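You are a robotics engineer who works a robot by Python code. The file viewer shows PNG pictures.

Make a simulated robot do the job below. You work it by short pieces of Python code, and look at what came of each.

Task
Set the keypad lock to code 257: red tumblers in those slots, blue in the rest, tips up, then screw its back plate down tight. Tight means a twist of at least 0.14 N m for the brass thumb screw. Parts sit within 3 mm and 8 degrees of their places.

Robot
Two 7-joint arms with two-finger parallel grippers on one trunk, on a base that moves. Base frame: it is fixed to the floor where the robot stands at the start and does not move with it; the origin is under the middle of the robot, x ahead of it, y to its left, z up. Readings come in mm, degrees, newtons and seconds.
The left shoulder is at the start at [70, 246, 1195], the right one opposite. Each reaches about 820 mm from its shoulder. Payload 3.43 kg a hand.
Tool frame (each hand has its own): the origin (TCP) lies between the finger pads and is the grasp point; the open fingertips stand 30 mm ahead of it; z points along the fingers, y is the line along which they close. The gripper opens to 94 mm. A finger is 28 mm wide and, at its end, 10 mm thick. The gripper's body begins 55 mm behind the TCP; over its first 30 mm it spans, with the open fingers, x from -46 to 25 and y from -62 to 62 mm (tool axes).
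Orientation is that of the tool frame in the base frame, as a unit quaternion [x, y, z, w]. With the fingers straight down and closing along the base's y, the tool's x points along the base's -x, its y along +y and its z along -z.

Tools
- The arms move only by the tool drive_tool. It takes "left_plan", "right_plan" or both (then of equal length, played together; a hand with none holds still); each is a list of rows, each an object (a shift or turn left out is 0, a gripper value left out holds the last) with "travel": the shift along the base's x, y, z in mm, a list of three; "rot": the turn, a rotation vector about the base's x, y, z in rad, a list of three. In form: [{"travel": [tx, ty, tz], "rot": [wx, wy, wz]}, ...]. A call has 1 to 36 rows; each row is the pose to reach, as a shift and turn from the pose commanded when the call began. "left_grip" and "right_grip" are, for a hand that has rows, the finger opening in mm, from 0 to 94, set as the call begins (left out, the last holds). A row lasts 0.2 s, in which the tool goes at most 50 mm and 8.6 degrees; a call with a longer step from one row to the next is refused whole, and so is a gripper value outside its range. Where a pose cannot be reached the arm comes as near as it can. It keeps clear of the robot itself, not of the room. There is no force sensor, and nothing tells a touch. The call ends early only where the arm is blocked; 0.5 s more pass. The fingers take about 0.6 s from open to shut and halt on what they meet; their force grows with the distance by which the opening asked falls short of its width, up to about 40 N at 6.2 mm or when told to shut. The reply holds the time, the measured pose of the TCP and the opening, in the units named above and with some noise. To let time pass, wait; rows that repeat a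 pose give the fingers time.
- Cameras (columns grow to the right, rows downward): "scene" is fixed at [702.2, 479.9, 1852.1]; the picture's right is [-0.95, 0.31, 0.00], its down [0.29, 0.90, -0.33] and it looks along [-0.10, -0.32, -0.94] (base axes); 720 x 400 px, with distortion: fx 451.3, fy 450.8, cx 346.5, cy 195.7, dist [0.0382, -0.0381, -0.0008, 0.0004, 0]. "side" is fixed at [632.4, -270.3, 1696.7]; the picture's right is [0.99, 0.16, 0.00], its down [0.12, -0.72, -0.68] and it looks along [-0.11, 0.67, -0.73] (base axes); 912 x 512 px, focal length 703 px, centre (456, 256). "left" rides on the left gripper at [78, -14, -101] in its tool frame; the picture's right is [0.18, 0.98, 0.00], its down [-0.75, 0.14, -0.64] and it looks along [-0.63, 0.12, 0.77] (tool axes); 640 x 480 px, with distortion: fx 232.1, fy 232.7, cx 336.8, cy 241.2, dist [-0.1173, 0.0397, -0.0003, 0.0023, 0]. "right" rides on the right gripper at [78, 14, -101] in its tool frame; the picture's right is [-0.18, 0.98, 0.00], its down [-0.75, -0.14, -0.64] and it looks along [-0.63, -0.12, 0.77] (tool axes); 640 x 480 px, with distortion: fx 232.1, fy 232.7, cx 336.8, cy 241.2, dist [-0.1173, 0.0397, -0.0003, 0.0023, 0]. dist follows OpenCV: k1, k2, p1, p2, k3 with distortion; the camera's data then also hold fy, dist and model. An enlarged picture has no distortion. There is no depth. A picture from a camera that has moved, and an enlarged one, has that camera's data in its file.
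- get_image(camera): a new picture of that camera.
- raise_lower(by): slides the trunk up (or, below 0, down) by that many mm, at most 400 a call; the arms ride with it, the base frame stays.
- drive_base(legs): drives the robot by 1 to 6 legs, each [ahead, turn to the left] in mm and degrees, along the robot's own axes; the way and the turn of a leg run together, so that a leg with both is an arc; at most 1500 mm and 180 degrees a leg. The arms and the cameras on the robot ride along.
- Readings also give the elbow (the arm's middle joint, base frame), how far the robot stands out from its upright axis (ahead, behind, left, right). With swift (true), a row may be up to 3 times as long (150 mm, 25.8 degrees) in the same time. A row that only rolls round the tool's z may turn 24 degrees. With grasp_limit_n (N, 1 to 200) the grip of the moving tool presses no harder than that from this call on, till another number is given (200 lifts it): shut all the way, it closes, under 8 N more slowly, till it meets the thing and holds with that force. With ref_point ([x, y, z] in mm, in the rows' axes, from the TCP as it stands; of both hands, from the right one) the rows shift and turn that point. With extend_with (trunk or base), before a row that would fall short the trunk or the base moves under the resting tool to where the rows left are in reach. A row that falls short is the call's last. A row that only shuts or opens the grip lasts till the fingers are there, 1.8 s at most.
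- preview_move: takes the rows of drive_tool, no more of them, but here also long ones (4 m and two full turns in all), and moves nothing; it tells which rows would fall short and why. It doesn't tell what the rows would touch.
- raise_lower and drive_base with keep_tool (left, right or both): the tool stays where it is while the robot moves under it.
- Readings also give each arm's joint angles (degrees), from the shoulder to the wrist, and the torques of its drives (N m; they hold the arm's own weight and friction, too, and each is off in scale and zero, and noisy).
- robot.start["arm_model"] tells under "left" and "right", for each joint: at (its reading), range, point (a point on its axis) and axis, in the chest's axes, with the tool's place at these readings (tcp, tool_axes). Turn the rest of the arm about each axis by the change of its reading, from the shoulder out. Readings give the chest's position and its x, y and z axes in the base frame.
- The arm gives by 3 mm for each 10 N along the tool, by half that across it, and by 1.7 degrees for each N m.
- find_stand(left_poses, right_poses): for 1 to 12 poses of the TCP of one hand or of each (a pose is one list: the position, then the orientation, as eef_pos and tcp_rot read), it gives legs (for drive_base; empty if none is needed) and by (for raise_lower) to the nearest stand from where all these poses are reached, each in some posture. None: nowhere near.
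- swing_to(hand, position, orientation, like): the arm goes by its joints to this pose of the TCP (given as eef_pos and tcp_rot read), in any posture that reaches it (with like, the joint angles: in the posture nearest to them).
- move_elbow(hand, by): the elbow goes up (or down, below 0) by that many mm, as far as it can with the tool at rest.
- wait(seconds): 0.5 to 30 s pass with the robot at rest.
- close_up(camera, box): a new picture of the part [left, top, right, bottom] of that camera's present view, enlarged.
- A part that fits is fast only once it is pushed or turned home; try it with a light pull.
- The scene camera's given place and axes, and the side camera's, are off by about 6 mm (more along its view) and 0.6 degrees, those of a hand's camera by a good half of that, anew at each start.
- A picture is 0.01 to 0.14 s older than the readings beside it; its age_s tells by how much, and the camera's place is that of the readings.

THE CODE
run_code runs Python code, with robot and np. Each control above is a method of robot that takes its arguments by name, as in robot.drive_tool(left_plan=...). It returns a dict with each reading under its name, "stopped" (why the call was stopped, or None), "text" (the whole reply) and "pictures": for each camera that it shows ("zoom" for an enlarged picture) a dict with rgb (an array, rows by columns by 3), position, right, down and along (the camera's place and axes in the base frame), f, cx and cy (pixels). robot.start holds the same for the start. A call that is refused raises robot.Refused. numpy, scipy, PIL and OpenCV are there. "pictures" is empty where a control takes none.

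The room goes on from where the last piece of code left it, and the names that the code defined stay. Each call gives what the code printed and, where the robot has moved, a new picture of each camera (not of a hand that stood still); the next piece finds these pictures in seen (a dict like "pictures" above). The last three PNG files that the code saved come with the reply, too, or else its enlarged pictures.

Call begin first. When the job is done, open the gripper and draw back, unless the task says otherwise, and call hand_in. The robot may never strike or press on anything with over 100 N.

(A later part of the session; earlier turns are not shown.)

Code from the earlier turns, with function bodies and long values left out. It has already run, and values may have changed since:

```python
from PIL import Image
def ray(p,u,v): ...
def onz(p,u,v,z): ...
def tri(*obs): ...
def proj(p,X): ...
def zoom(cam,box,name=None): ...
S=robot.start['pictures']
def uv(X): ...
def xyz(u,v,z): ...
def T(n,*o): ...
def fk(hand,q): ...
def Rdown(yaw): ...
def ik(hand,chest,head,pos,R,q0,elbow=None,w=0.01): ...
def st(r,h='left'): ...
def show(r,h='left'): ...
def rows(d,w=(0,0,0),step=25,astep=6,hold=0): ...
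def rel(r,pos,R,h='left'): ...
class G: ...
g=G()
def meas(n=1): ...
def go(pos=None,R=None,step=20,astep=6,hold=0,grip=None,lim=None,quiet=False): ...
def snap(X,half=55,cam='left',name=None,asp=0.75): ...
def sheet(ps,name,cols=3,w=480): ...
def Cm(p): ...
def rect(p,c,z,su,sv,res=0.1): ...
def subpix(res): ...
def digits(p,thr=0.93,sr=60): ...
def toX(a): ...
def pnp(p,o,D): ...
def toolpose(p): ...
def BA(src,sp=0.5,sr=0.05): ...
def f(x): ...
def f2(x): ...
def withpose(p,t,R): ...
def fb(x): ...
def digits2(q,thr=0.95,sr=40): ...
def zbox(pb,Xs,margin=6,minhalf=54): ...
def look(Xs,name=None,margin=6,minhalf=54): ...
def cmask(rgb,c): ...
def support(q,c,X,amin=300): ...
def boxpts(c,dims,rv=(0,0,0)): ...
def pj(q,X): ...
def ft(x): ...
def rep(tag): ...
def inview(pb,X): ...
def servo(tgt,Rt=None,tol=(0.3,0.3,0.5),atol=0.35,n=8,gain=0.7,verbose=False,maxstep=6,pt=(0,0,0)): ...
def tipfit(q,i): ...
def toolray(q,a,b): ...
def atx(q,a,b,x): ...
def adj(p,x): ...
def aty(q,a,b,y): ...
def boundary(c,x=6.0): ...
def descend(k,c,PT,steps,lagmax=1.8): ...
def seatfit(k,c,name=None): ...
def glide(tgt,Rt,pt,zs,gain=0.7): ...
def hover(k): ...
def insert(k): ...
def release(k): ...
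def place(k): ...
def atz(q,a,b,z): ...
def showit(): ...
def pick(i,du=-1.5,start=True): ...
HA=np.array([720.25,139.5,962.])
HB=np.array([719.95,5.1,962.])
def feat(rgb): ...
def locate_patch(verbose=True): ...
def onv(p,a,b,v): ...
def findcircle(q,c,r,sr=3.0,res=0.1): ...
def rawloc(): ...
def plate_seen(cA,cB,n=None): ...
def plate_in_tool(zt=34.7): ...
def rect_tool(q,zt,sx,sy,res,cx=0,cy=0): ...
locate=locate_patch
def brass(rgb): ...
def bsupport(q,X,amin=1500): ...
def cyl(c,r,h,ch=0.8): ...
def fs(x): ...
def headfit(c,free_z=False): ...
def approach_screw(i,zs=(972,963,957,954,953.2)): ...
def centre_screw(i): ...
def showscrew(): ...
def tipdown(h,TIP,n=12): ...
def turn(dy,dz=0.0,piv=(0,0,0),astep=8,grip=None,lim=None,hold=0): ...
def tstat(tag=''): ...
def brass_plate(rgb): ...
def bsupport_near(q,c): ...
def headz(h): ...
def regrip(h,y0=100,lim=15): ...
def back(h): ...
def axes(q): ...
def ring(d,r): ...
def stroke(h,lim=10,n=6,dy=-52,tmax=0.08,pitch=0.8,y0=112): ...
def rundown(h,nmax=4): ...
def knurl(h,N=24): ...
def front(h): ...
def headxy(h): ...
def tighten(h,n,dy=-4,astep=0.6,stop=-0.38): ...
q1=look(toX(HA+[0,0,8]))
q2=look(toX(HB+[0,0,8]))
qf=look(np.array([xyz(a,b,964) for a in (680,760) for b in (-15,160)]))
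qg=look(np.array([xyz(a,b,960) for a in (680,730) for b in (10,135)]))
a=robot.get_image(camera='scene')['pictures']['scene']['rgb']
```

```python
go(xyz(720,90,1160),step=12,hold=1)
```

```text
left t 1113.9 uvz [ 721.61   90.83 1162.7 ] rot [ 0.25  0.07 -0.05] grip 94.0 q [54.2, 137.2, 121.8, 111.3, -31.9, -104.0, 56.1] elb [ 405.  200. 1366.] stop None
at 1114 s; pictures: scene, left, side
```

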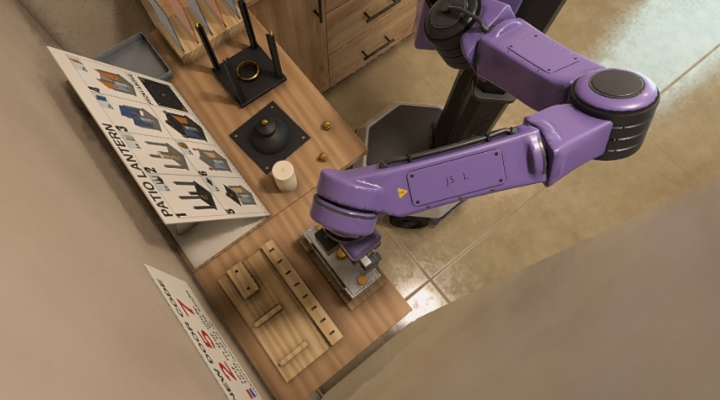

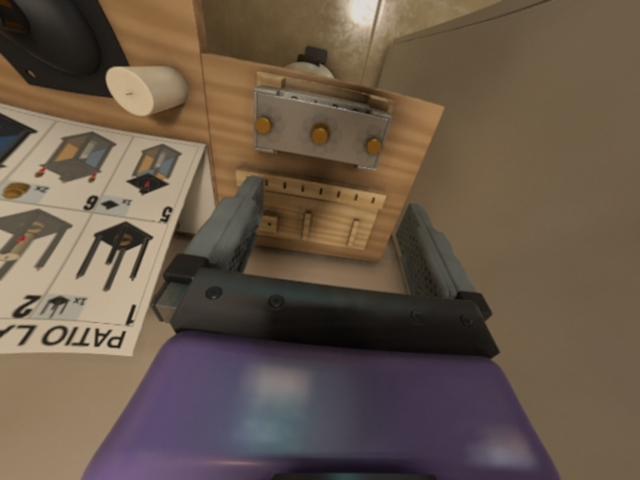

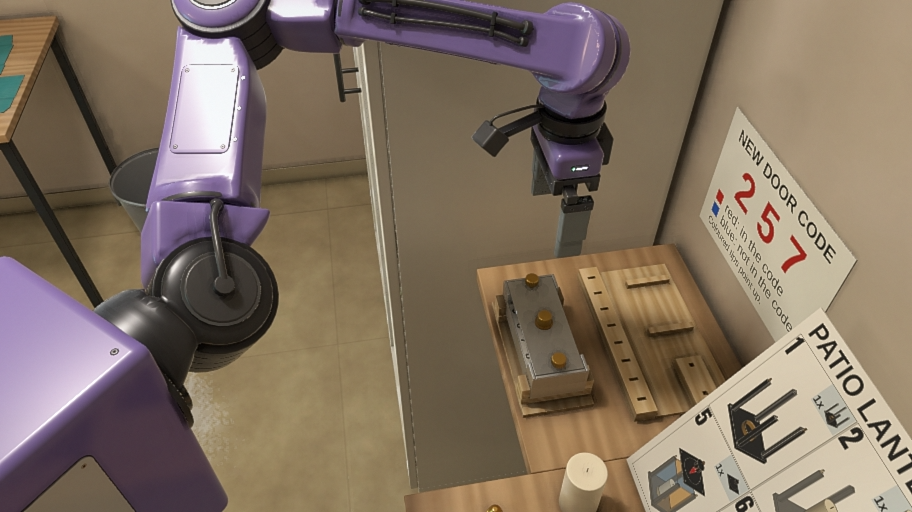

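Request:
hand_in()

```text
Handed in.
```

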